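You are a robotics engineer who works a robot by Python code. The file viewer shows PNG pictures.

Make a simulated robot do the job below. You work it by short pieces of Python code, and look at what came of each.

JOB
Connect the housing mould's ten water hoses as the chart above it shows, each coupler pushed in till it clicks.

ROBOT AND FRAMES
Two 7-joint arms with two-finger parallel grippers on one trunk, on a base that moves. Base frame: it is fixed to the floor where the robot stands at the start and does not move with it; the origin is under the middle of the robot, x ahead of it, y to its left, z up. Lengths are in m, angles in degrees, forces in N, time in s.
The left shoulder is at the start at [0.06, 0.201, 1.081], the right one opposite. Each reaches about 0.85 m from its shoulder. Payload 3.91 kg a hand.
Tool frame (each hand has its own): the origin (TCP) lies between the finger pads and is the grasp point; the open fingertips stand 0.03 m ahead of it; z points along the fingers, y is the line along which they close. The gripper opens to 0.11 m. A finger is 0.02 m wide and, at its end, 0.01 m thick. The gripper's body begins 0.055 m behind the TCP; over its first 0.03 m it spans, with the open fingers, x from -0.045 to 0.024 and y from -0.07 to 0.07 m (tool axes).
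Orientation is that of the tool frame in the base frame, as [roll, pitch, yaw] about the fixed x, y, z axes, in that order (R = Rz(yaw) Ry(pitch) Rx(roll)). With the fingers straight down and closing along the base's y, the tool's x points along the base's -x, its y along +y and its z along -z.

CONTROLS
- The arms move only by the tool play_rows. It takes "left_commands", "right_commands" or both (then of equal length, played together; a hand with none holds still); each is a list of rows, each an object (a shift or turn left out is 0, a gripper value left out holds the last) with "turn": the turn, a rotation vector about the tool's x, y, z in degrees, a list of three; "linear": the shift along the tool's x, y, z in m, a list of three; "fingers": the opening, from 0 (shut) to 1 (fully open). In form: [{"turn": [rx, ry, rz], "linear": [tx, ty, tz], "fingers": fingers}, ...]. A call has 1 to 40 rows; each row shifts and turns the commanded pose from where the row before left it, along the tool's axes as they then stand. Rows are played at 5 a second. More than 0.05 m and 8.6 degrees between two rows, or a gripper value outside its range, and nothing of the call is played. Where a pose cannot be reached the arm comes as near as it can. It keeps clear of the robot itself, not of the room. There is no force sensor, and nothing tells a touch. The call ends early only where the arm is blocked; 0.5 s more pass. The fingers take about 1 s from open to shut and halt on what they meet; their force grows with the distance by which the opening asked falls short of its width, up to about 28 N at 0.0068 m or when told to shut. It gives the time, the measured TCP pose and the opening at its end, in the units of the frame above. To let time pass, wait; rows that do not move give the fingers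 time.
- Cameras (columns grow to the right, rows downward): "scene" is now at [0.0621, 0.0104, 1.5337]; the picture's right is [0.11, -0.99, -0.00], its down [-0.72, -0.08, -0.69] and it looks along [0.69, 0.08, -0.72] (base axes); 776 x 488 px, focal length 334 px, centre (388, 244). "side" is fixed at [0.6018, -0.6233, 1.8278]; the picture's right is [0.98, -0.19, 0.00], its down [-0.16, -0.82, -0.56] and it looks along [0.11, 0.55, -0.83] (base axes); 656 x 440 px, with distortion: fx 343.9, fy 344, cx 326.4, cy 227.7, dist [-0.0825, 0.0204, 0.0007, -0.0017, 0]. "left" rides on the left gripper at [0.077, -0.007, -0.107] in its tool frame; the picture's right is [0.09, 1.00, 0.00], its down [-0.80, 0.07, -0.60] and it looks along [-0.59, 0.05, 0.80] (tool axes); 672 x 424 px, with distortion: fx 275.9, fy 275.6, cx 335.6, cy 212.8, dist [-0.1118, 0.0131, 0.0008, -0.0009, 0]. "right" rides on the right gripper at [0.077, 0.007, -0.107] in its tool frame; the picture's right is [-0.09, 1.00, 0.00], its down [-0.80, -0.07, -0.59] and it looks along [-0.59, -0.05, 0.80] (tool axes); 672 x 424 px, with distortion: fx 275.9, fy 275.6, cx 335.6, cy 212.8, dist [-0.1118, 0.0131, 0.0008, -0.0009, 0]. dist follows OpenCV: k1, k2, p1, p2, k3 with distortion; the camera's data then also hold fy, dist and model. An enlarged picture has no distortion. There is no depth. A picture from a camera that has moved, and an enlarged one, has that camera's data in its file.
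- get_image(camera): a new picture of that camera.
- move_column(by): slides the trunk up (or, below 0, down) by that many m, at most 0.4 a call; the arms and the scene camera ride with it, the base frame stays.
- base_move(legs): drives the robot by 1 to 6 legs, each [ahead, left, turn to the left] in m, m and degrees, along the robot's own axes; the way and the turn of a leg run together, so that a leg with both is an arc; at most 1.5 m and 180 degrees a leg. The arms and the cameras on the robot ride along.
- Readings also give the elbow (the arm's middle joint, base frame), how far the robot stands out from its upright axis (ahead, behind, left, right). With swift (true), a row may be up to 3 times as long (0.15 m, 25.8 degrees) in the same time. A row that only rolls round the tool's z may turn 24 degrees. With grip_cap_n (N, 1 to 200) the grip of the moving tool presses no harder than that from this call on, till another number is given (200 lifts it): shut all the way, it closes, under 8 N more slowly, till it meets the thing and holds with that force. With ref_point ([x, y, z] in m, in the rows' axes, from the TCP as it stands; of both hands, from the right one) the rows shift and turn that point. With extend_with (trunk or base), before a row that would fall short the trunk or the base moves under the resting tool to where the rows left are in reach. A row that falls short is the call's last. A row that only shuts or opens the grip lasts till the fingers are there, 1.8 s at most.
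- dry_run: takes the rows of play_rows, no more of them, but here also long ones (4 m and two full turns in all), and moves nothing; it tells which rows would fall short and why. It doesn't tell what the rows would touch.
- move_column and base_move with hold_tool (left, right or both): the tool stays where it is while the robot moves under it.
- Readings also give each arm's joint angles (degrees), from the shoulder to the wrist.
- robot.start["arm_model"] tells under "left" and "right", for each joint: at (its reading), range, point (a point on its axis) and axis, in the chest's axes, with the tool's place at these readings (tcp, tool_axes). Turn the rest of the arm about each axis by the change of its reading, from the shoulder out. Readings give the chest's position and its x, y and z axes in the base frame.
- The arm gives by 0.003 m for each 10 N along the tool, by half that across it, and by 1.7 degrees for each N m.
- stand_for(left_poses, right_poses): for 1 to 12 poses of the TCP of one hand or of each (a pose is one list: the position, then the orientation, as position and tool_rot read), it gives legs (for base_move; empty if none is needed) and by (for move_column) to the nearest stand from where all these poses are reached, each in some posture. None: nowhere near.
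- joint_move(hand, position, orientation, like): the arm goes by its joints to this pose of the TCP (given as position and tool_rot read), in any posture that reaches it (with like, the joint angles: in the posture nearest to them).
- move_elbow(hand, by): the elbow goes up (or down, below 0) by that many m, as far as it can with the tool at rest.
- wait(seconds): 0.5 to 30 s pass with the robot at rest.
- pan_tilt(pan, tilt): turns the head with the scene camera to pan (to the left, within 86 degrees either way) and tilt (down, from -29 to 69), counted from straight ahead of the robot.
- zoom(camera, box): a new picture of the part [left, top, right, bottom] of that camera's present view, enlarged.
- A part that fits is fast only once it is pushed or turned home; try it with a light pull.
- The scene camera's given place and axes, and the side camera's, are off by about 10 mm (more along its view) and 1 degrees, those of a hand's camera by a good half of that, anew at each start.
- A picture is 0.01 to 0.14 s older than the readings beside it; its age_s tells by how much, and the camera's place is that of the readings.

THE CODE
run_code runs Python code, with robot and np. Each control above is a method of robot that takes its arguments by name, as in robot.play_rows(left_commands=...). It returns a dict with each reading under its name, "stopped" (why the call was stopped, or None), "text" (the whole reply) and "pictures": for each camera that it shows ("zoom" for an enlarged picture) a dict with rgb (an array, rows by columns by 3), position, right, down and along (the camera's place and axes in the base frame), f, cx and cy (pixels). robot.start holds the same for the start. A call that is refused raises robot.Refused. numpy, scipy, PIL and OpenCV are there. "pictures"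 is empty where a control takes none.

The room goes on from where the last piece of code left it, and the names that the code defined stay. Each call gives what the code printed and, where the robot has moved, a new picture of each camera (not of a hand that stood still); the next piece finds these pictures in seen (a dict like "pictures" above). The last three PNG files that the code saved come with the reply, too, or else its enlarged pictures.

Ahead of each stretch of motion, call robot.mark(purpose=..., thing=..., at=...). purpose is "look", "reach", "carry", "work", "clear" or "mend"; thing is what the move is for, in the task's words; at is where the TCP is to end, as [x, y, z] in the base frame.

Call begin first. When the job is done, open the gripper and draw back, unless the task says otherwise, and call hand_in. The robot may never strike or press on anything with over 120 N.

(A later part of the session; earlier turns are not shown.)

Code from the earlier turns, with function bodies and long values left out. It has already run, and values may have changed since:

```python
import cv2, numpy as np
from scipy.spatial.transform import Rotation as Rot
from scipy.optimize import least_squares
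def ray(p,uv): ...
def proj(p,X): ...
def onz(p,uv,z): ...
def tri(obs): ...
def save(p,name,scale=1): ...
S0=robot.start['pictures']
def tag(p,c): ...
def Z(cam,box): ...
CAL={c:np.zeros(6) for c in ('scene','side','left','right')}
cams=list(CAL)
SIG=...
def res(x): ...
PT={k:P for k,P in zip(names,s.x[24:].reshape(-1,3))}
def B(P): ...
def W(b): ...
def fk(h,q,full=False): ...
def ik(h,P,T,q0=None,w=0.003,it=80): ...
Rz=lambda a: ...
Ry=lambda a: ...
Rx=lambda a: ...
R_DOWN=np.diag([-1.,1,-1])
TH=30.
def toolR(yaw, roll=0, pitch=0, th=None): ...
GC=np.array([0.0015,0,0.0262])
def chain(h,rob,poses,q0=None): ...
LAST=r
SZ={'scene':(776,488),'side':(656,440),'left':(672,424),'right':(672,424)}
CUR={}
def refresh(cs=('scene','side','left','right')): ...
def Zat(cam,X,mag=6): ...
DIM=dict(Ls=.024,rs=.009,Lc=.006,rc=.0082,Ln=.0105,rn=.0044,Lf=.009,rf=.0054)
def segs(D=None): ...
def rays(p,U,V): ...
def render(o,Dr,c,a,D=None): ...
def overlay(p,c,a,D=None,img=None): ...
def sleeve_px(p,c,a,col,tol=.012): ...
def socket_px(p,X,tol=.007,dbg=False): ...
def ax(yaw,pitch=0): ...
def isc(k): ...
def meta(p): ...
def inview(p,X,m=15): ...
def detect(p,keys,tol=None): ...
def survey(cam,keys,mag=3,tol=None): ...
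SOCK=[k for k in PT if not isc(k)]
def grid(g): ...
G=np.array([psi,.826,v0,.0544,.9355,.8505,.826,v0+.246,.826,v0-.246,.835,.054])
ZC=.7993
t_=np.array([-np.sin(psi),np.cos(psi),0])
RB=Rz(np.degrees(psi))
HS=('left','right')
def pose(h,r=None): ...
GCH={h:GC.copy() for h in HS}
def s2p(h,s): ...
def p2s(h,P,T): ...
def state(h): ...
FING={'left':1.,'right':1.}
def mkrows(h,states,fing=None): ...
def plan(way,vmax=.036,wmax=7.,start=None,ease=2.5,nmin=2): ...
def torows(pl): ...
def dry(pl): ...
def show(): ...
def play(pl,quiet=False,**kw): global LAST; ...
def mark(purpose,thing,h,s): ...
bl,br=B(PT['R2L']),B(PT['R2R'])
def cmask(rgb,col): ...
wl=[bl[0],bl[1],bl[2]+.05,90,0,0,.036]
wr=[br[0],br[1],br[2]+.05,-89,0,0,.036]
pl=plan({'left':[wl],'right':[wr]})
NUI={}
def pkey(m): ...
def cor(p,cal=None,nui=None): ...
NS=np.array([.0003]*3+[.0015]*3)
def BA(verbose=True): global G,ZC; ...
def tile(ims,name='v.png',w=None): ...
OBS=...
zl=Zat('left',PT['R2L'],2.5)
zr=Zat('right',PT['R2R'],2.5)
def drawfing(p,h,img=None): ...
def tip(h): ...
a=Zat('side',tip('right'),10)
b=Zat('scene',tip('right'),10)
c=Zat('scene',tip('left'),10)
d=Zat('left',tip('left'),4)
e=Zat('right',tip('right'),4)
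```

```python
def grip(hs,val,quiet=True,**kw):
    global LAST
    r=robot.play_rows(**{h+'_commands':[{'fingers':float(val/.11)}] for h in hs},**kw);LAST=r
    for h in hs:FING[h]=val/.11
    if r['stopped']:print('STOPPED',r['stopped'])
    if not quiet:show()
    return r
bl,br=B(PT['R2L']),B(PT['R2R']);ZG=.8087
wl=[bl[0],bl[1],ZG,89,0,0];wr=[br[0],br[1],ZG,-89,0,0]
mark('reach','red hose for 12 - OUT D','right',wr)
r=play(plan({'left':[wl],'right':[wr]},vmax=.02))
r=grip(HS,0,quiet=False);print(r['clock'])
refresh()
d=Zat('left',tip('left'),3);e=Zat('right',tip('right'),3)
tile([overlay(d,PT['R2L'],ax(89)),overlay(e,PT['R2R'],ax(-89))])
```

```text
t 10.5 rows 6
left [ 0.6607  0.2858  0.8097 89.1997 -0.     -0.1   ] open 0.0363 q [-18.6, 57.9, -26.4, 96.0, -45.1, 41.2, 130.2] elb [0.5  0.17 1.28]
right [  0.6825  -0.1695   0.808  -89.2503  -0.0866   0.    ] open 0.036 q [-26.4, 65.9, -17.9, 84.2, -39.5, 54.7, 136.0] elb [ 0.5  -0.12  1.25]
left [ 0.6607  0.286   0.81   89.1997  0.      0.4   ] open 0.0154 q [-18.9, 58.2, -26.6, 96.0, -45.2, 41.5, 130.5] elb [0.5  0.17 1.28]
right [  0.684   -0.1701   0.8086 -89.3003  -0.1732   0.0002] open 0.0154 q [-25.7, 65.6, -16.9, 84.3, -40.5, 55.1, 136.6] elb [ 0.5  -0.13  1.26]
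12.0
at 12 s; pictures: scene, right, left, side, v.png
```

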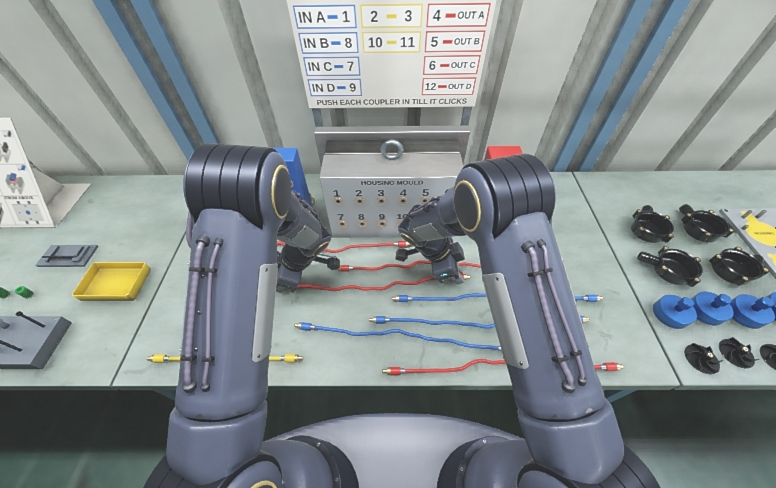

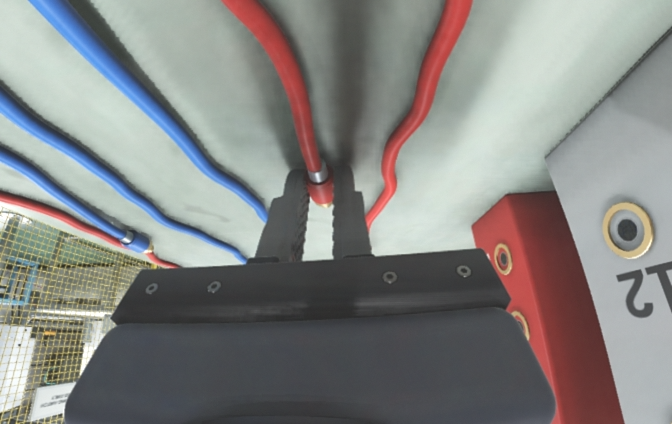

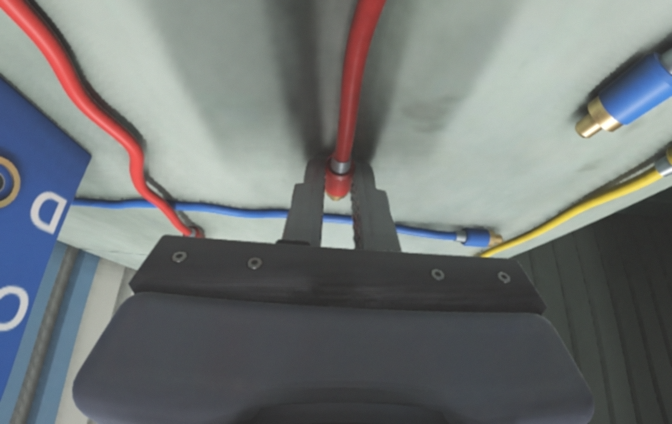

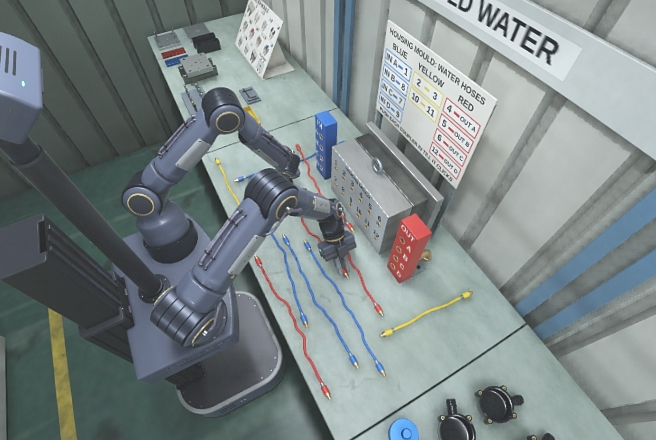

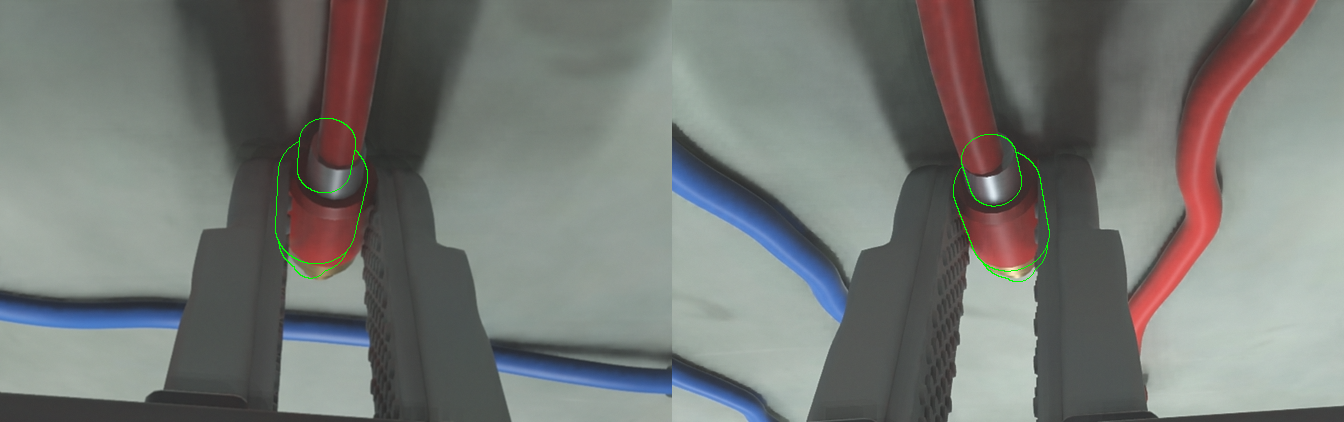

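```python
INH={}
for h,k in (('left','R2L'),('right','R2R')):
    P,T=pose(h);g=T.T@(PT[k]-P);print(h,g);g[1]=0;INH[h]=g
i0={h:Zat(h,tip(h),6) for h in HS}
TIPL=DIM['Ls']/2+DIM['Lc']+DIM['Ln'];SEAT=DIM['Ls']/2+DIM['Lc']
sD=B(PT['OD']);s12=B(PT['12'])
wr=[sD[0]-TIPL-.018,sD[1],sD[2]+.001,0,0,0]
pl=plan({'left':[[.664,.27,.89,84,0,0],[.69,.12,.97,45,0,0],[.72,-.01,.95,18,0,0]],'right':[[.686,-.172,.89,-84,0,0],[.72,-.235,.93,-35,0,0],wr]},vmax=.03,wmax=6.5)
r=dry(pl)
if r.get('every row is in reach'):
    mark('carry','red hose to OUT D','right',wr);r=play(pl)
refresh()
i1={h:Zat(h,tip(h),6) for h in HS}
tile([i0['left']['rgb'][:,170:500],i1['left']['rgb'][:,170:500],i0['right']['rgb'][:,170:500],i1['right']['rgb'][:,170:500]])
```

```text
left [ 0.0038 -0.0033  0.028 ]
right [ 0.0021 -0.0014  0.0273]
dry: 19 rows; every row is in reach
at 12 s; pictures: scene, side, v.png
```

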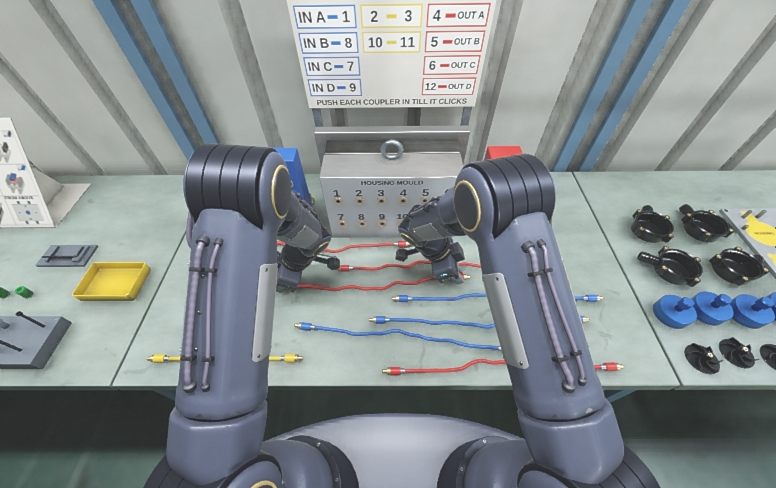

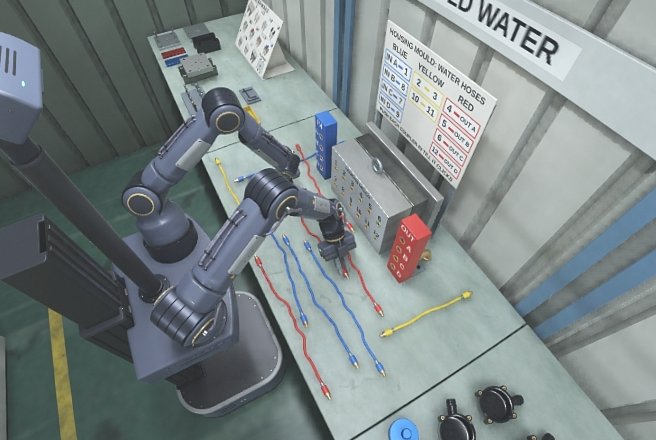

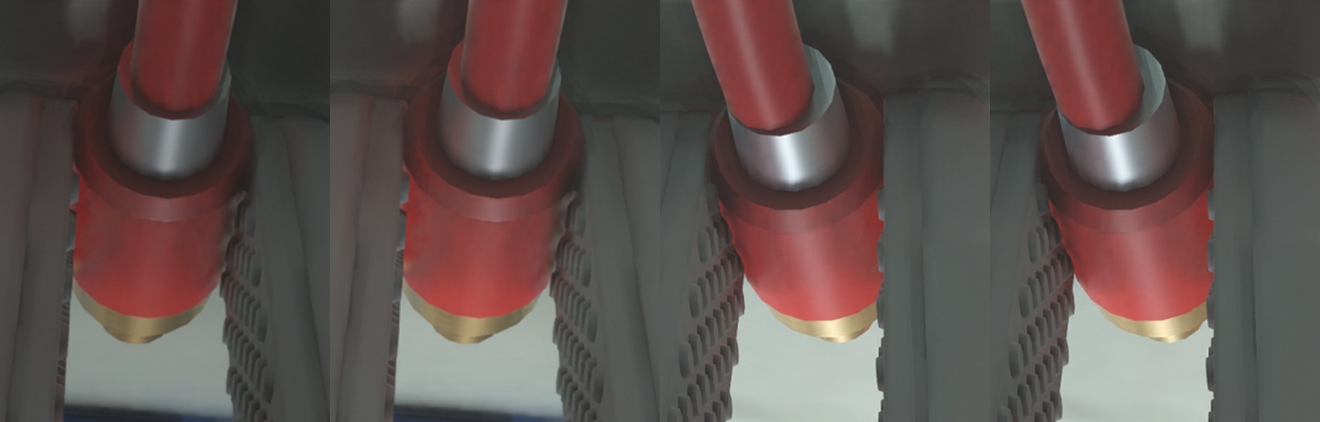

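```python
def ok(pl):
    r=robot.dry_run(**{k:v[:40] for k,v in torows(pl).items()});g='every row is in reach' in r['text']
    if not g:print('DRY:',r['text'][:1200])
    return g
mark('carry','red hose to OUT D','right',wr);r=play(pl)
refresh()
i1={h:Zat(h,tip(h),6) for h in HS}
tile([i0['left']['rgb'][:,170:500],i1['left']['rgb'][:,170:500],i0['right']['rgb'][:,170:500],i1['right']['rgb'][:,170:500]])
```

```text
t 17.0 rows 19
left [ 0.7202 -0.0102  0.9501 17.9997 -0.1739 -0.3998] open 0.0154 q [-36.5, 48.6, -4.9, 91.0, -55.0, 44.6, 88.5] elb [0.43 0.13 1.34]
right [ 0.7744 -0.2446  0.8459 -0.1503  0.0865  0.1   ] open 0.0153 q [2.0, 46.6, -5.8, 96.9, -70.3, 11.1, 56.7] elb [ 0.47 -0.29  1.3 ]
at 17 s; pictures: scene, right, left, side, v.png
```

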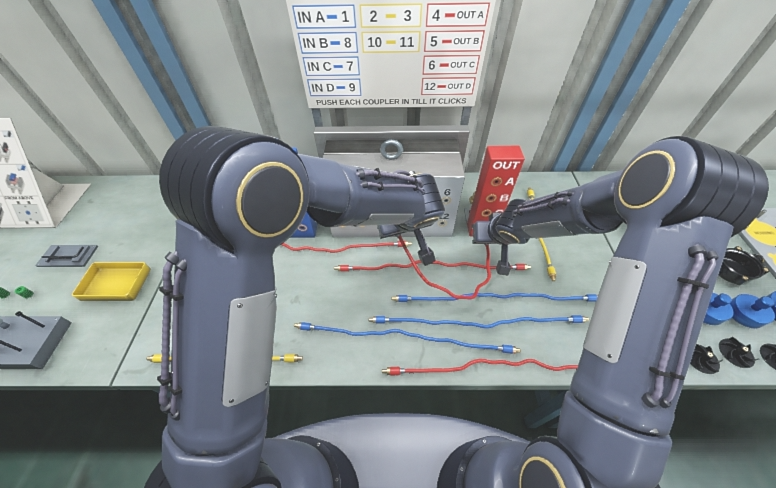

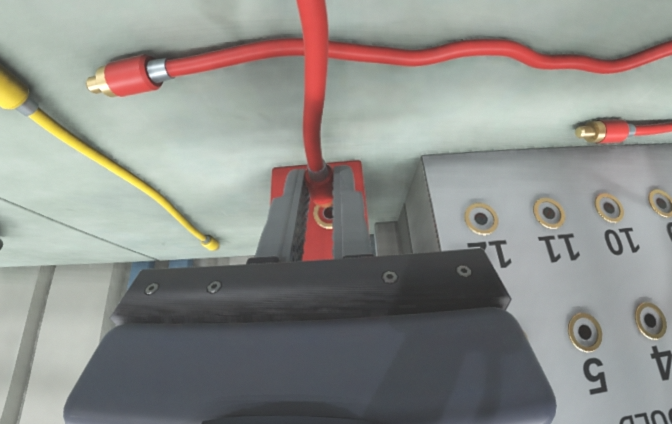

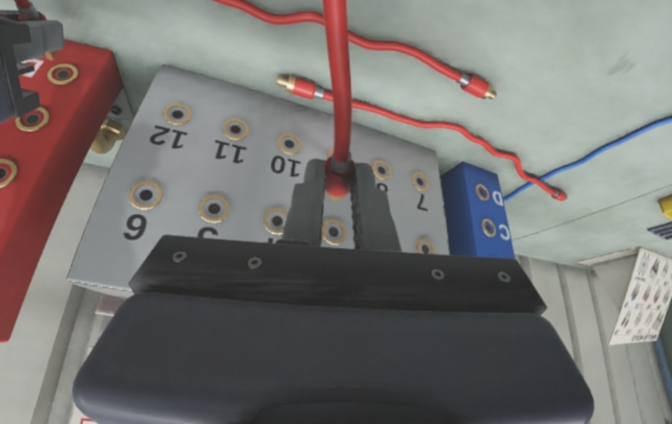

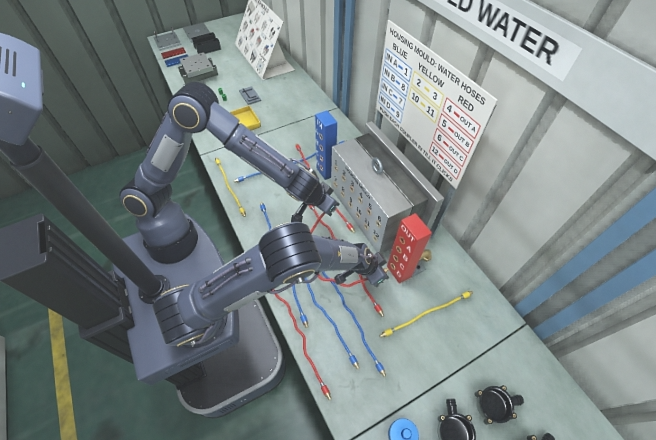

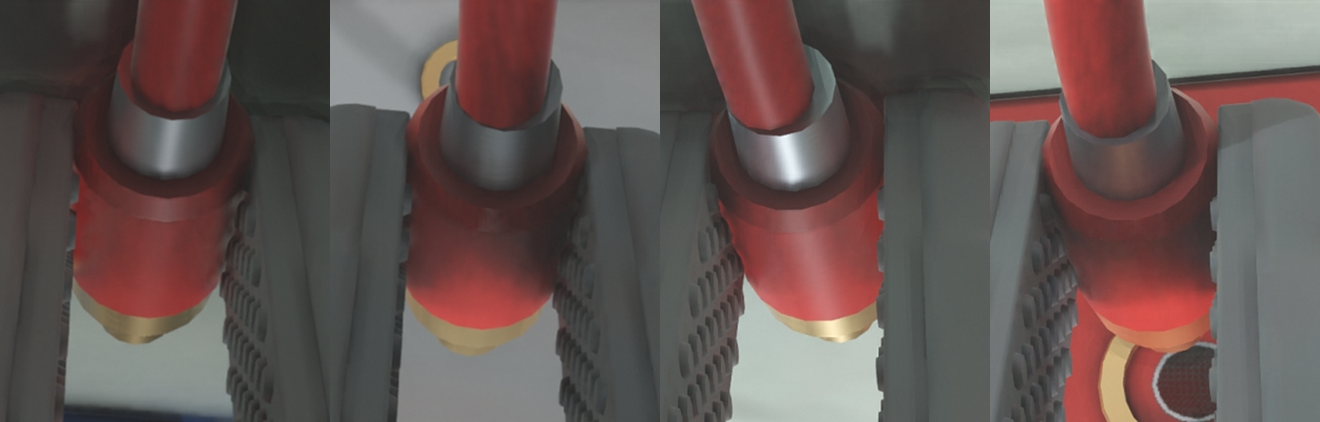

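```python
r=robot.get_image(camera='right');print([k for k in r]);print(r['text'][:600])
for h in HS:
    P,T=pose(h);p=CUR[h];print(h,T.T@(p['position']-P),T.T@p['along'],T.T@p['right'])
for h in HS:
    P,T=pose(h,robot.start);p=S0[h];print(h,T.T@(p['position']-P),T.T@p['along'],T.T@p['right'])
for c in HS:
    o=survey(c,[k for k in PT if k[:2]!='R2' and k!='OD' and np.linalg.norm(PT[k]-CUR[c]['position'])<.42],2.5);OBS+=o;print(c,[x[1] for x in o])
BA()
def circ(im,q,X,r_,col=(255,255,0)):
    a=np.linspace(0,2*np.pi,40)[:,None];uv=proj(q,X+r_*(np.cos(a)*t_+np.sin(a)*np.array([0,0,1.])))-.5
    cv2.polylines(im,[(uv*16).round().astype(np.int32)],True,col,1,cv2.LINE_AA,4)
AXT=(Ry(-TH)@R_DOWN).T@np.array([1.,0,0])
P,T=pose('right');c=P+T@INH['right'];a=T@AXT
z=Zat('right',c+a*.02,6);im=overlay(z,c,a);circ(im,cor(z),PT['OD'],.0048)
z2=Zat('side',c+a*.02,10);im2=overlay(z2,c,a);circ(im2,cor(z2),PT['OD'],.0048)
z3=Zat('left',c+a*.02,5);im3=overlay(z3,c,a);circ(im3,cor(z3),PT['OD'],.0048)
tile([im[:,130:540],im2[:,130:540],im3[:,:]]);print(B(c),B(PT['OD']))
```

```text
['stopped', 'text', 'taken', 'pictures']
taken
left [ 0.0768 -0.0076 -0.1067] [-0.5919  0.052   0.8043] [0.0893 0.9959 0.0012]
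right [ 0.077   0.0064 -0.1074] [-0.5934 -0.0528  0.8033] [-0.0879  0.9961  0.0005]
left [ 0.076  -0.008  -0.1063] [-0.5934  0.0521  0.8032] [0.0879 0.9961 0.0004]
right [ 0.0763  0.0078 -0.1071] [-0.592  -0.0535  0.8041] [-0.0871  0.9962  0.0021]
left ['R1R', '10', '11', 'R3L', '3', '4', 'IC', 'ID', '1', '7', '5', '6', '8', '12', 'OC']
right ['R1R', '4', '5', '10', '11', '12', 'R3R']
scene [-0.0069 -0.0061 -0.0075  0.0023 -0.0112  0.0048] rms mm 0.12 [0.0008 0.0012 0.0006 0.0014 0.0013 0.0013]
side [-0.0002  0.0018  0.0003  0.0049  0.0005 -0.0022] rms mm 0.15 [0.0011 0.0011 0.0009 0.0008 0.0009 0.0008]
left [-0.001   0.0047 -0.0084  0.0018 -0.0034 -0.0049] rms mm 0.18 [0.0004 0.0009 0.0005 0.0012 0.0011 0.0011]
right [ 0.0075 -0.0016 -0.01   -0.012   0.0019  0.0057] rms mm 0.16 [0.0005 0.001  0.0005 0.0013 0.0012 0.0011]
G 17.37 [ 0.8219 -0.1347  0.8611] [0.8215 0.1348 0.946 ] [ 0.8221 -0.2446  0.8471] [0.8214 0.2446 1.0059] ZC 0.81 sd [0.0004 0.0008 0.0011 0.0012]
outliers []
nui max [0.0003 0.0002 0.0007 0.0015 0.0013 0.0016]
[ 0.7744 -0.2446  0.8447] [ 0.8221 -0.2446  0.8471]
at 17 s; pictures: v.png
```

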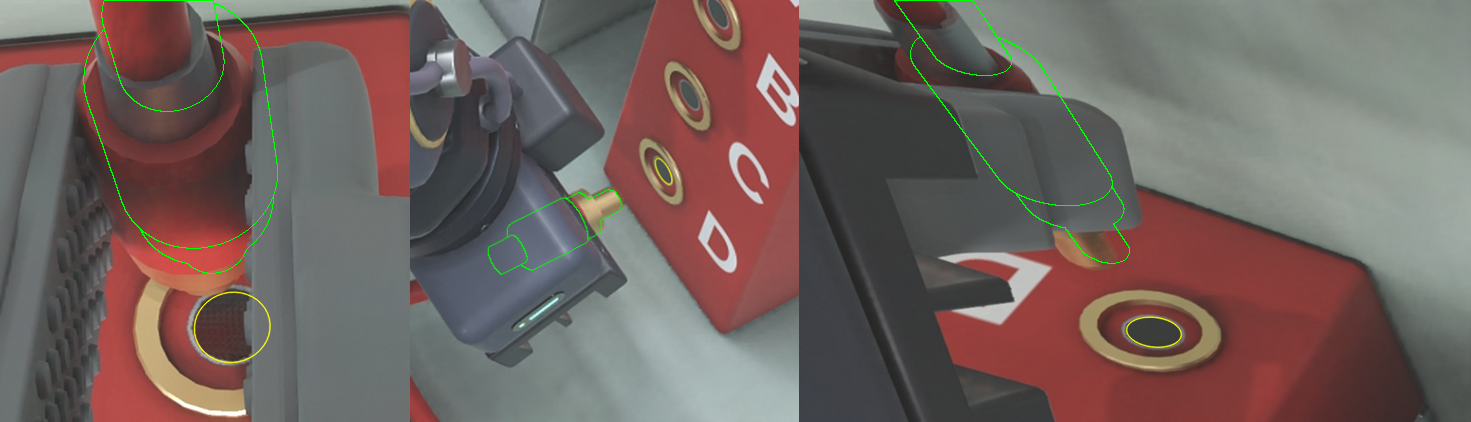

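```python
z=Zat('right',PT['R3R'],4);q=cor(z);a=ax(-90);c=PT['R3R']
vd=c-q['position'];vd-=a*(vd@a);vd/=np.linalg.norm(vd);up=np.cross(a,vd)
gs=np.arange(-300,351)*.0001;gr=np.arange(-120,121)*.0001;S_,R_=np.meshgrid(gs,gr)
uv=proj(q,(c+S_[...,None]*a+R_[...,None]*up).reshape(-1,3)).reshape(*S_.shape,2)-.5
im=cv2.remap(z['rgb'],uv[...,0].astype(np.float32),uv[...,1].astype(np.float32),cv2.INTER_CUBIC);im=cv2.resize(im,None,fx=2,fy=2,interpolation=cv2.INTER_CUBIC)
for s0,s1,r_,l in segs():cv2.rectangle(im,(int(s0*2e4+601),int(241-r_*2e4)),(int(s1*2e4+601),int(241+r_*2e4)),(0,255,0),1)
save(im,'v.png')
```

```text
at 17 s; pictures: v.png
```

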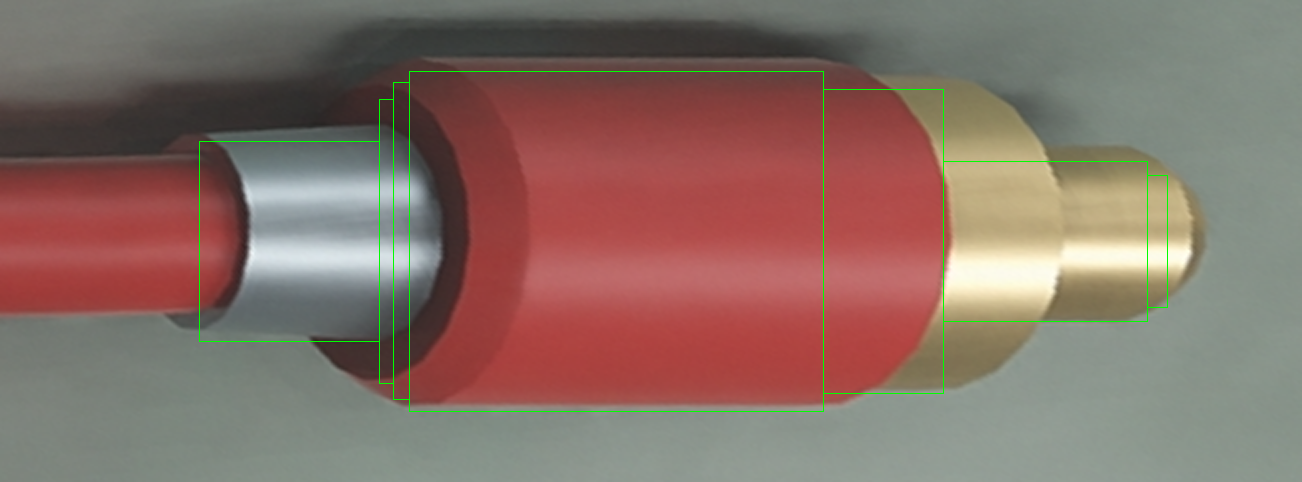

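```python
from scipy.optimize import minimize
from scipy.ndimage import map_coordinates
def segs(D=None):
    return [(-.0205,-.016,.00495,3),(-.016,-.0111,.0052,3),(-.0111,-.0101,.0076,1),(-.0101,-.0092,.0083,1),(-.0092,.0111,.00865,1),(.0111,.0172,.0078,2),(.0172,.0263,.00435,2),(.0263,.0273,.004,2),(.0273,.0282,.0033,2)]
TIPL=.0282;SEAT=.0172
# nominal camera axes in the tool frame, from all readings so far
MOUNT={}
for h,sg in (('left',1),('right',-1)):
    al=np.array([-.5925,sg*.0524,.8039]);rt=np.array([sg*.088,.9961,0]);al/=np.linalg.norm(al);rt-=al*(rt@al);rt/=np.linalg.norm(rt)
    MOUNT[h]=(np.array([.077,-sg*.007,-.107]),np.stack([rt,np.cross(al,rt),al],1))
def toolcam(p):
    h=p['cam'];o,R=MOUNT[h];e=CAL[h];R2=R@Rot.from_rotvec(e[3:]).as_matrix();q=dict(p);q['position']=o+R@e[:3];q['right'],q['down'],q['along']=R2.T;return q
UPT=(Ry(-TH)@R_DOWN).T@np.array([0,0,1.]);YT=np.array([0,1.,0])
ARCS=[(-.0205,.00485,[(-100,100)],1),(-.0111,.0053,[(-75,75)],1),(-.0092,.00865,[(-50,50),(105,135),(-135,-105)],.6),(.0111,.00865,[(-48,48)],1.5),(.0172,.0078,[(-50,-22),(22,50)],1),(.0263,.00435,[(-35,35)],1)]
def arcpts(x):
    # x: along, lateral, up (m, from GC), pitch, yaw (deg)
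    c=GC+x[0]*AXT+x[1]*YT+x[2]*UPT;pt,yw=np.radians(x[3:5])
    a=AXT*np.cos(pt)+UPT*np.sin(pt)+YT*yw;a/=np.linalg.norm(a);y=YT-a*(a@YT);y/=np.linalg.norm(y);u=np.cross(a,y);u*=np.sign(u@UPT)
    P=[];Tn=[];Wt=[]
    for s,r_,rg,w in ARCS:
        for a0,a1 in rg:
            f=np.radians(np.linspace(a0,a1,max(5,int((a1-a0)*r_*28))))[:,None]
            P.append(c+s*a+r_*(np.cos(f)*u+np.sin(f)*y));Tn.append(-np.sin(f)*u+np.cos(f)*y);Wt+=[w]*len(f)
    return np.vstack(P),np.vstack(Tn),np.array(Wt),c,a
def inhand_pic(h):
    q=toolcam(CUR[h]);u,v=proj(q,GC);w,hh=SZ[h];return Z(h,[u-w/12,v-hh/12,u+w/12,v+hh/12])
def fit_inhand(p,along0=0.,sal=.0012,spitch=2.,x0=None):
    q=toolcam(p);lab=cv2.cvtColor(p['rgb'].astype(np.float32)/255,cv2.COLOR_RGB2Lab)
    def mk(sg):
        L=cv2.GaussianBlur(lab,(0,0),sg);return cv2.Sobel(L,-1,1,0)/8*sg,cv2.Sobel(L,-1,0,1)/8*sg
    def score(x,g):
        P,Tn,w,c,a=arcpts(x);uv=proj(q,P)-.5;tg=proj(q,P+Tn*1e-4)-.5-uv;tg/=np.linalg.norm(tg,axis=1)[:,None]
        m=uv.astype(np.float32)[None];gx=cv2.remap(g[0],m,None,cv2.INTER_LINEAR)[0];gy=cv2.remap(g[1],m,None,cv2.INTER_LINEAR)[0]
        gn=np.linalg.norm(gx*tg[:,1:]-gy*tg[:,:1],axis=1);return (w*np.tanh(gn/7)).sum()/w.sum()
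    g=mk(3.);best=max(((score([along0,y,z,pt,0],g),y,z,pt) for y in np.arange(-.003,.0031,.0005) for z in np.arange(-.005,.0051,.0004) for pt in ((0,) if spitch<3 else (-12,-8,-4,0,4,8,12))))
    x=np.array([along0,best[1],best[2],best[3],0]);sc_=np.array([.001,.0004,.0004,1.5,1.5])
    for sg in (3.,1.8):
        g=mk(sg);f=lambda y:-score(y*sc_,g)+.004*(((y[0]*sc_[0]-along0)/sal)**2+(y[3]*sc_[3]/spitch)**2+(y[4]*sc_[4]/1.5)**2)
        y0=x/sc_;s=minimize(f,y0,method='Nelder-Mead',options=dict(initial_simplex=np.vstack([y0,y0+np.eye(5)*.7]),xatol=.01,fatol=1e-5));x=s.x*sc_
    P,Tn,w,c,a=arcpts(x);im=p['rgb'].copy()
    for u,v in proj(q,P):cv2.circle(im,(int(u),int(v)),1,(0,255,0),-1)
    return x,c,a,score(x,g),im
ims=[]
for h in HS:
    for p in (i0[h],i1[h]):
        x,c,a,s_,im=fit_inhand(p,sal=.003);print(h,(x*[1e3,1e3,1e3,1,1]).round(2),round(s_,3));ims.append(im[:,190:480])
tile(ims)
```

```text
left [ 0.88  0.08  0.3  -0.84  0.1 ] 0.597
left [ 0.97  0.07  0.26 -0.72  0.06] 0.608
right [-0.15 -0.32  1.43 -0.58 -0.11] 0.639
right [-0.09 -0.34  1.17  0.51 -0.21] 0.536
at 17 s; pictures: v.png
```

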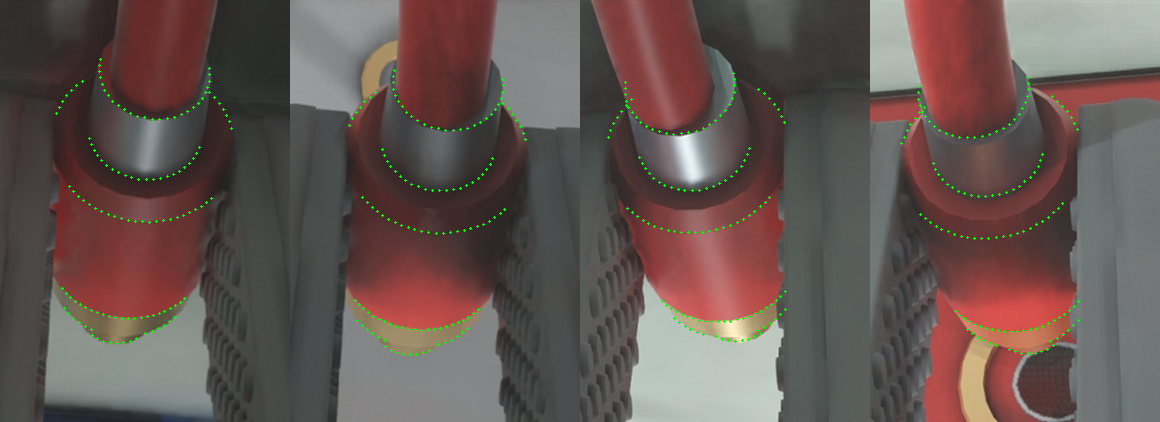

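```python
FREE=set(SOCK)
def register(cam,keys=None,mag=2.5,extra=(),sig=np.array([.0008]*3+[.0015]*3)):
    p=CUR[cam];NUI.pop(pkey(p),None)
    keys=[k for k in (FREE if keys is None else keys) if np.linalg.norm(PT[k]-p['position'])<(.36 if cam in HS else 2)]
    o=survey(cam,keys,mag,.005)+list(extra);key=pkey(p)
    def rs(e):
        r=[]
        for m,k,uv in o:
            q=cor(m,None,{key:e});dep=(PT[k]-q['position'])@q['along'];r+=list((proj(q,PT[k])-uv)*dep/q['f']/.0002)
        return np.r_[r,e/sig]
    s=least_squares(rs,np.zeros(6),x_scale=.001,loss='soft_l1',f_scale=1.5);NUI[key]=s.x
    return [x[1] for x in o],(np.abs(s.fun[:-6]).max()*.2 if o else 0)
def truepose(h):
    q=cor(CUR[h]);t=toolcam(CUR[h]);Rq=np.stack([q['right'],q['down'],q['along']],1);Rt=np.stack([t['right'],t['down'],t['along']],1)
    T=Rq@Rt.T;return q['position']-T@t['position'],T
HELD={}
def gauge(h,sock,fit=True,along0=0.,keys=None,**kw):
    refresh((h,));ks,e=register(h,keys);im=None
    if fit:
        x,c,a,s_,im=fit_inhand(inhand_pic(h),along0,**kw);HELD[h]=(c,a,x)
    c,a,x=HELD[h];P,T=truepose(h);tp=P+T@(c+a*TIPL);aw=RB.T@T@a;d=B(tp)-B(PT[sock])
    print(f"{h}->{sock}: tip-socket mm {(d*1e3).round(2)} yaw {np.degrees(np.arctan2(aw[1],aw[0])):.1f} pitch {np.degrees(np.arcsin(aw[2])):.1f} | inhand {(x*[1e3,1e3,1e3,1,1]).round(2)}"+(f" q{s_:.2f}" if fit else '')+f" | ref {ks} res {e:.2f} | true-read {((B(P)-B(pose(h)[0]))*1e3).round(1)}")
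    return d,im
d,im=gauge('right','OD')
P,T=truepose('right');c=P+T@HELD['right'][0];a=T@HELD['right'][1]
z=Zat('right',c+a*.02,6);im=overlay(z,c,a);circ(im,cor(z),PT['OD'],.0048)
z2=Zat('side',c+a*.02,20);im2=overlay(z2,c,a);circ(im2,cor(z2),PT['OD'],.0048)
z3=Zat('left',c+a*.03,7);im3=overlay(z3,c,a);circ(im3,cor(z3),PT['OD'],.0048)
tile([im[:,130:540],im2[:,200:656],im3[:,130:540]])
```

```text
right->OD: tip-socket mm [-18.98  -0.96   0.73] yaw -0.2 pitch 0.8 | inhand [ 0.62 -0.43  0.72  0.64 -0.07] q0.51 | ref ['OD', '5', '11', '12', '10', '4'] res 0.09 | true-read [-0.1 -0.4  0.8]
at 17 s; pictures: v.png
```

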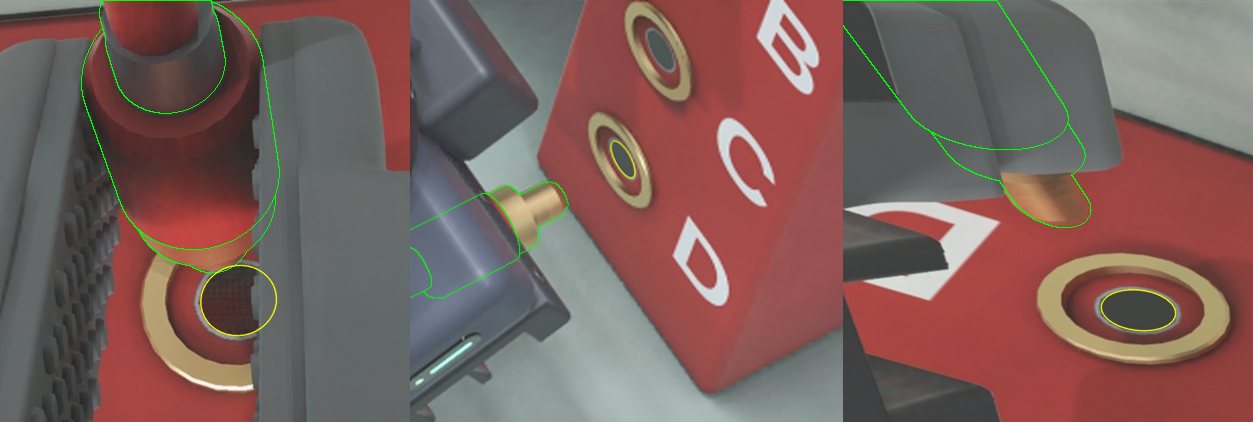

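```python
def shift(h,steps,fingers=None,**kw):
    """steps: list of bench-frame shifts, one row each"""
    global LAST
    P,T=pose(h);rows=[{'linear':[float(x) for x in T.T@RB@np.array(s,float)]} for s in steps]
    if fingers is not None:
        for r_ in rows:r_['fingers']=fingers/.11
        FING[h]=fingers/.11
    r=robot.play_rows(**{h+'_commands':rows},**kw);LAST=r
    if r['stopped']:print('STOPPED',r['stopped'])
    return r
def at(h,d):return [float(x) for x in pose(h)[0]+RB@np.array(d,float)]
robot.mark(purpose='carry',thing='red hose coupler to OUT D',at=at('right',[-d[0]-.003,-d[1],-d[2]]))
m=np.array([-d[0]-.003,-d[1],-d[2]]);r=shift('right',[m*[.4,.6,.6],m*[.4,.4,.4],m*[.2,0,0]]);print(r['clock'],state('right'))
d,im=gauge('right','OD',keys=['4','5','10','11','12'])
refresh(('side','left'));register('left')
def views(h,sock,others):
    P,T=truepose(h);c=P+T@HELD[h][0];a=T@HELD[h][1];ims=[]
    for cam,mg in [(h,5)]+others:
        z=Zat(cam,c+a*.017,mg);im=overlay(z,c,a);circ(im,cor(z),PT[sock],.0048);w=im.shape[1]//2;ims.append(im[:,w-190:w+190])
    tile(ims)
views('right','OD',[('side',20),('left',7)])
```

```text
18.2 [ 0.7881 -0.2431  0.8452 -0.1503  0.0865  0.1   ]
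right->OD: tip-socket mm [-4.59  1.03  0.29] yaw -0.4 pitch 0.9 | inhand [ 0.18 -0.42  0.91  0.72 -0.23] q0.55 | ref ['5', '10', '11', '12'] res 0.06 | true-read [0.9 0.1 0.8]
at 18 s; pictures: scene, right, side, v.png
```

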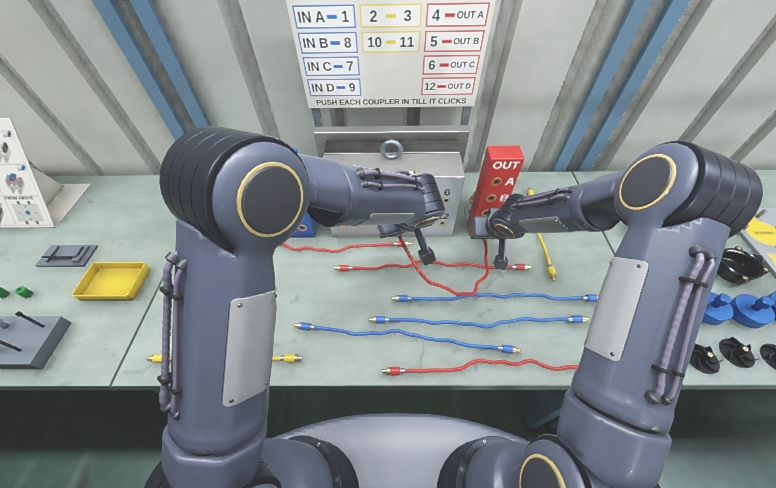

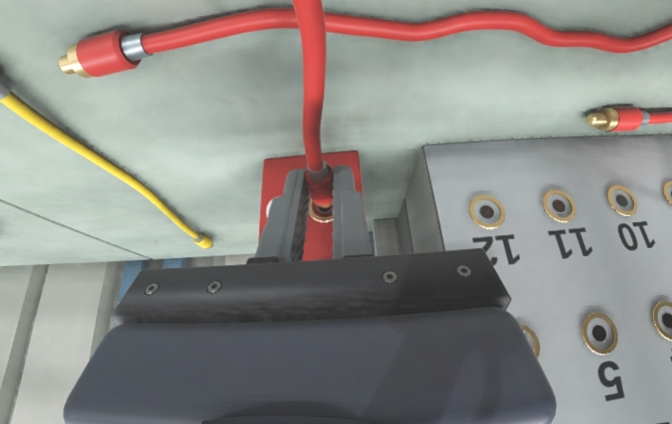

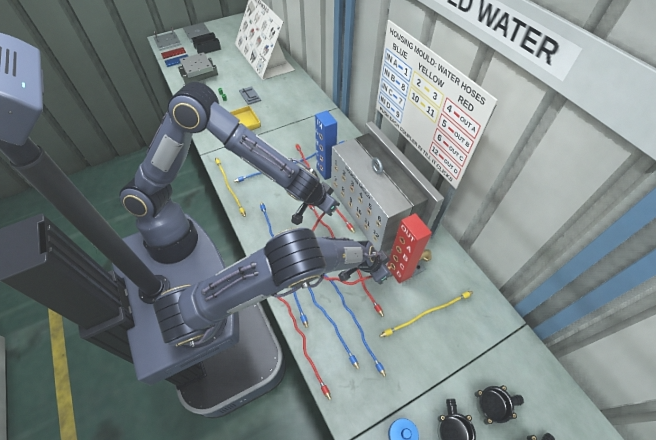

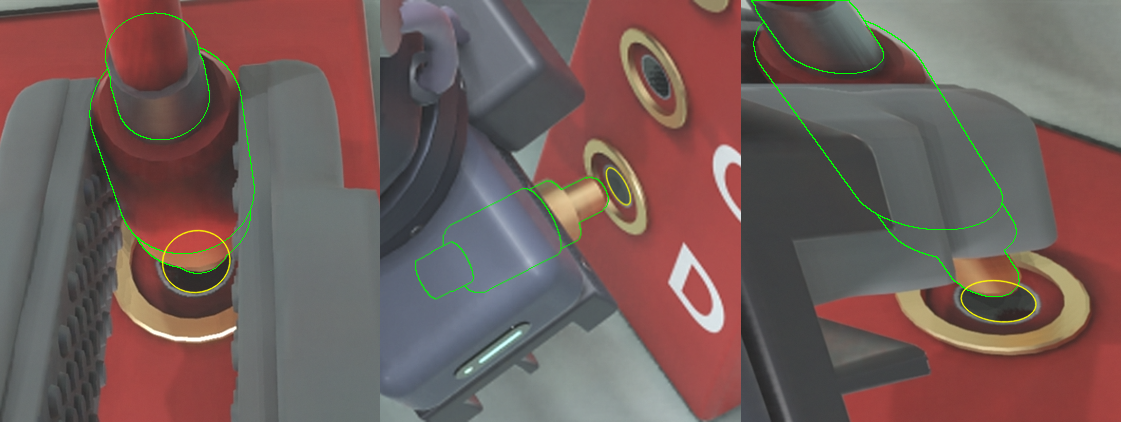

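```python
m=np.array([-d[0]+.004,-d[1]*.8,-d[2]])
robot.mark(purpose='work',thing='red hose coupler into OUT D',at=at('right',m))
r=shift('right',[m*[.3,1,1],m*[.35,0,0],m*[.35,0,0]]);print(r['clock'],state('right'),r['right_joint angles'])
d,im=gauge('right','OD',keys=['4','5','10','11','12'])
views('right','OD',[('side',20),('left',7)])
```

```text
19.3 [ 0.7972 -0.2444  0.8452 -0.2003 -0.      0.1   ] [5.7, 49.0, -0.1, 91.4, -66.2, 15.5, 50.2]
right->OD: tip-socket mm [ 1.68 -0.3  -0.19] yaw -0.9 pitch -1.0 | inhand [-0.29 -0.35  1.41 -1.06 -0.68] q0.64 | ref ['5', '10', '11', '12'] res 0.07 | true-read [-1.3  0.3  0.8]
at 19 s; pictures: scene, right, side, v.png
```

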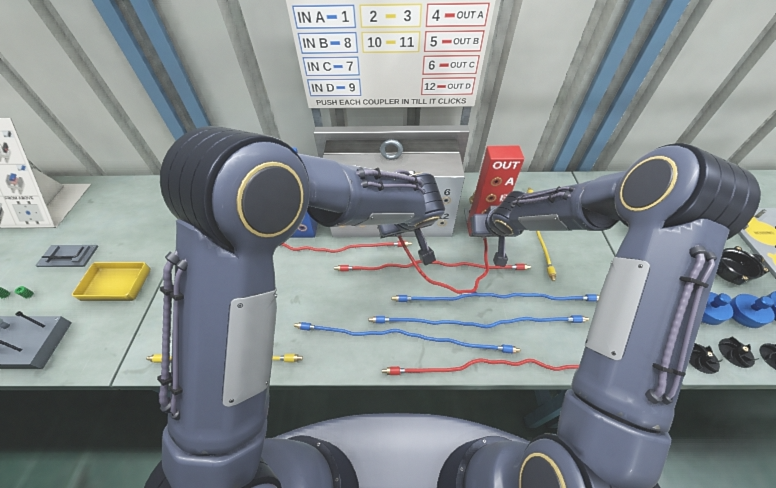

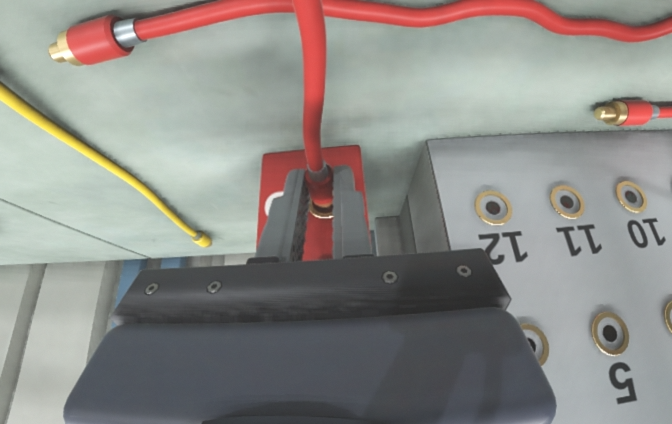

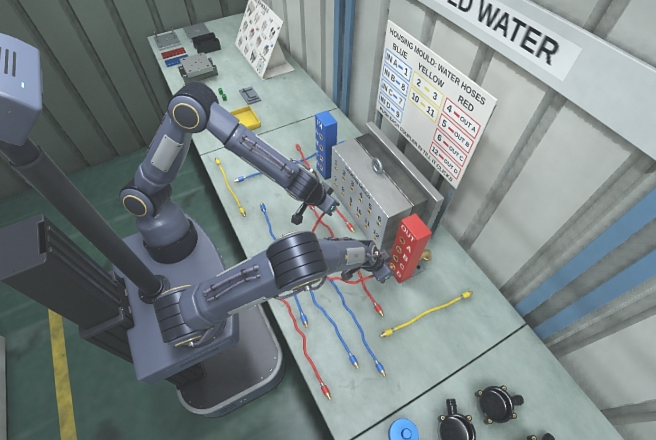

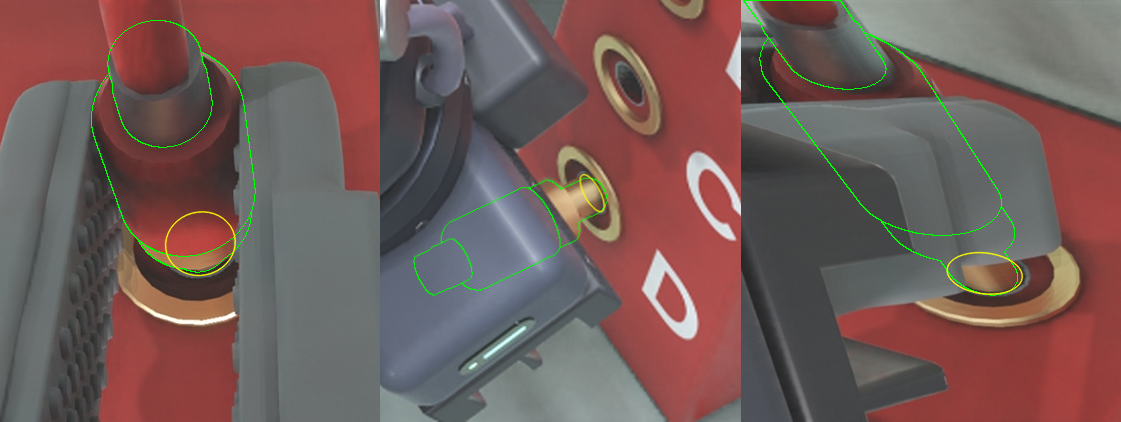

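```python
m=np.array([.0115,0,0])
robot.mark(purpose='work',thing='red hose coupler into OUT D',at=at('right',m))
r=shift('right',[m/4]*4);print(r['clock'],state('right'),r['right_joint angles'])
d,im=gauge('right','OD',keys=['4','5','10','11','12'],fit=False)
x,c,a,s_,im=fit_inhand(inhand_pic('right'));print(x,s_)
views('right','OD',[('side',20),('left',7)])
```

```text
20.4 [ 0.8051 -0.2439  0.8457 -0.3003 -0.     -0.4   ] [7.5, 50.1, 2.9, 88.7, -63.9, 18.3, 46.4]
right->OD: tip-socket mm [10.17 -0.32 -0.23] yaw -0.9 pitch -1.4 | inhand [-0.29 -0.35  1.41 -1.06 -0.68] | ref ['5', '10', '11', '12'] res 0.07 | true-read [-0.8 -0.3  0.4]
[-0.0001 -0.0004  0.0011  0.4488 -0.3685] 0.5823155756417213
at 20 s; pictures: scene, right, side, v.png
```

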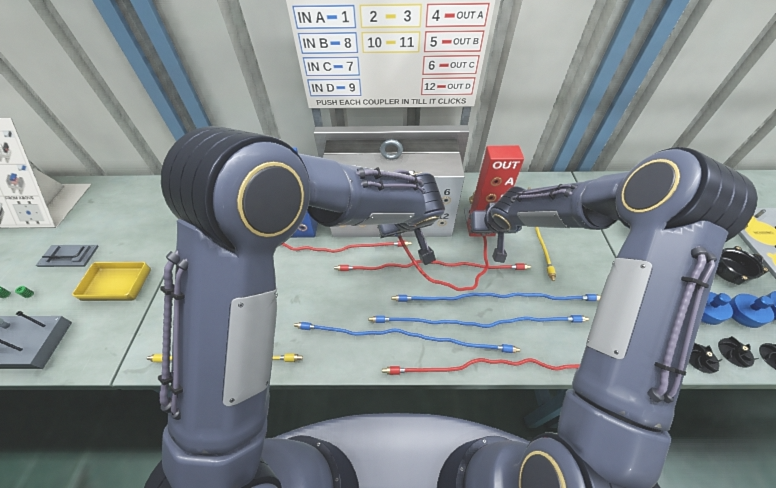

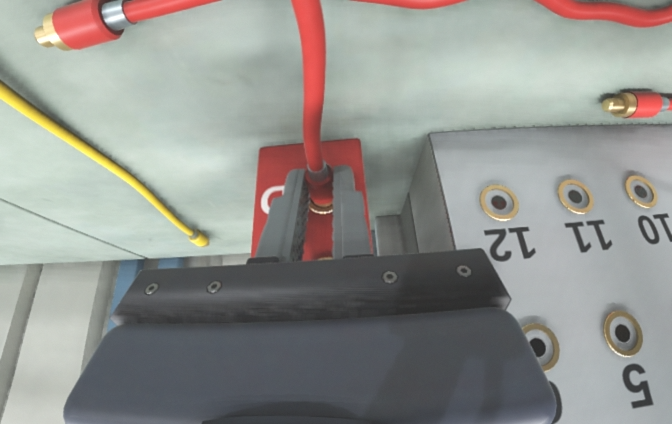

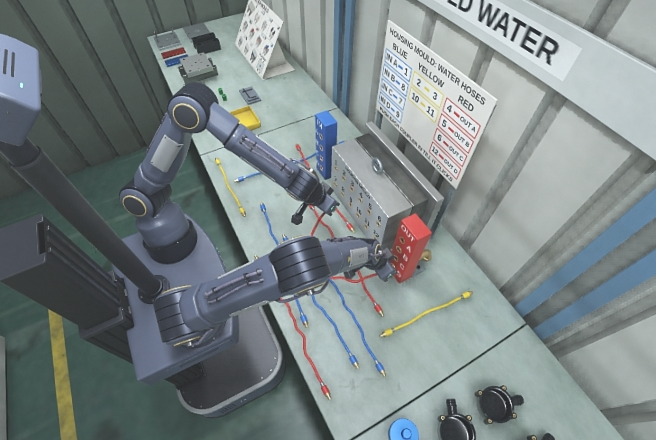

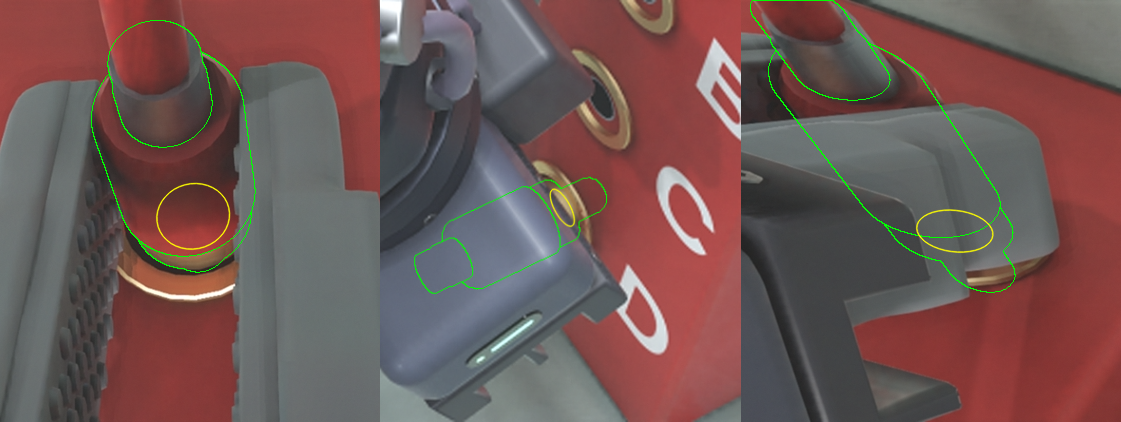

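```python
m=np.array([.002,0,0])
robot.mark(purpose='work',thing='red hose coupler into OUT D',at=at('right',m))
r=shift('right',[m/2]*2);print(r['clock'],state('right'),r['right_joint angles'])
d,im=gauge('right','OD',keys=['4','5','10','11','12'],fit=False)
x,c,a,s_,im=fit_inhand(inhand_pic('right'));print(x,s_)
views('right','OD',[('side',20)])
```

```text
21.0 [ 0.8051 -0.2438  0.8457 -0.3503 -0.0871 -0.6   ] [7.7, 50.2, 3.3, 88.4, -63.6, 18.7, 45.9]
right->OD: tip-socket mm [10.08 -0.45 -0.12] yaw -1.0 pitch -1.7 | inhand [-0.29 -0.35  1.41 -1.06 -0.68] | ref ['5', '10', '11', '12'] res 0.10 | true-read [-0.9 -0.4  0.6]
[ 0.0001 -0.0004  0.0012 -0.7355 -0.676 ] 0.6002925122712465
at 21 s; pictures: scene, side, v.png
```

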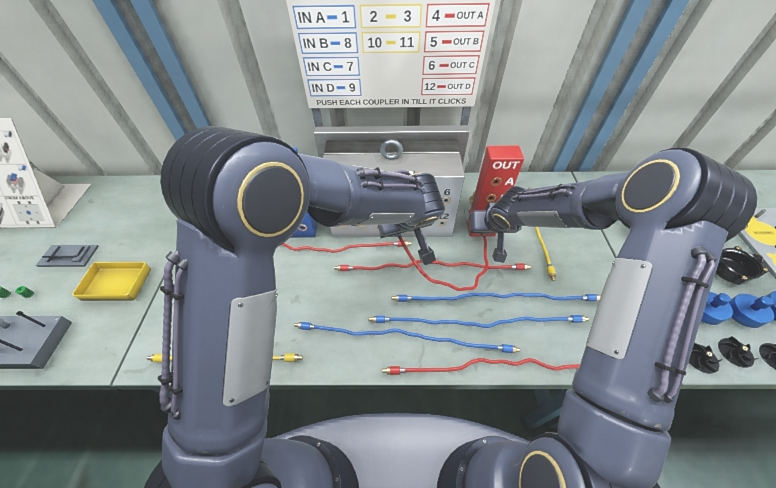

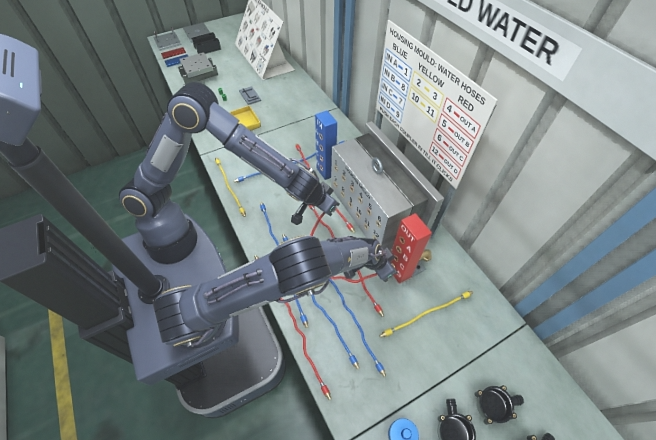

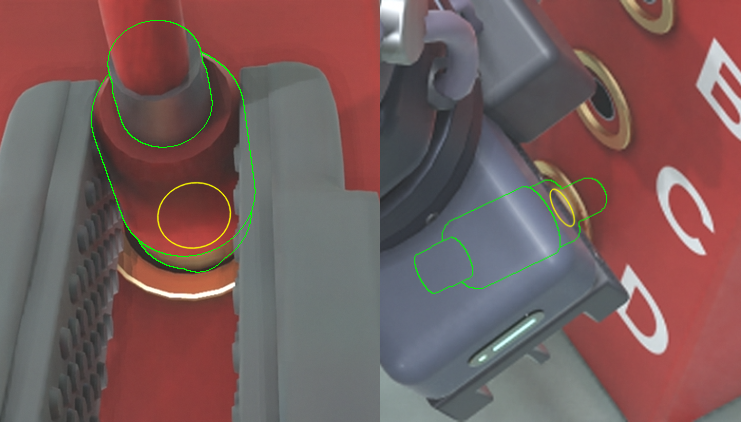

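```python
m=np.array([-.008,0,0])
robot.mark(purpose='work',thing='light pull on coupler in OUT D',at=at('right',[0,0,0]))
r=shift('right',[m/3]*3);print(r['clock'],state('right'),r['right_joint angles'])
d,im=gauge('right','OD',keys=['4','5','10','11','12'],fit=False)
x,c,a,s_,im=fit_inhand(inhand_pic('right'));print(x,s_)
views('right','OD',[('side',20)])
```

```text
21.8 [ 0.8052 -0.2439  0.8455 -0.2003 -0.      0.1   ] [6.8, 49.8, 1.7, 89.4, -64.7, 17.0, 47.7]
right->OD: tip-socket mm [10.87 -0.26 -0.2 ] yaw -0.8 pitch -1.0 | inhand [-0.29 -0.35  1.41 -1.06 -0.68] | ref ['5', '10', '11', '12'] res 0.07 | true-read [-0.1 -0.2  0.5]
[ 0.0002 -0.0004  0.0012 -0.7981 -0.5452] 0.6059324160925135
at 22 s; pictures: scene, side, v.png
```

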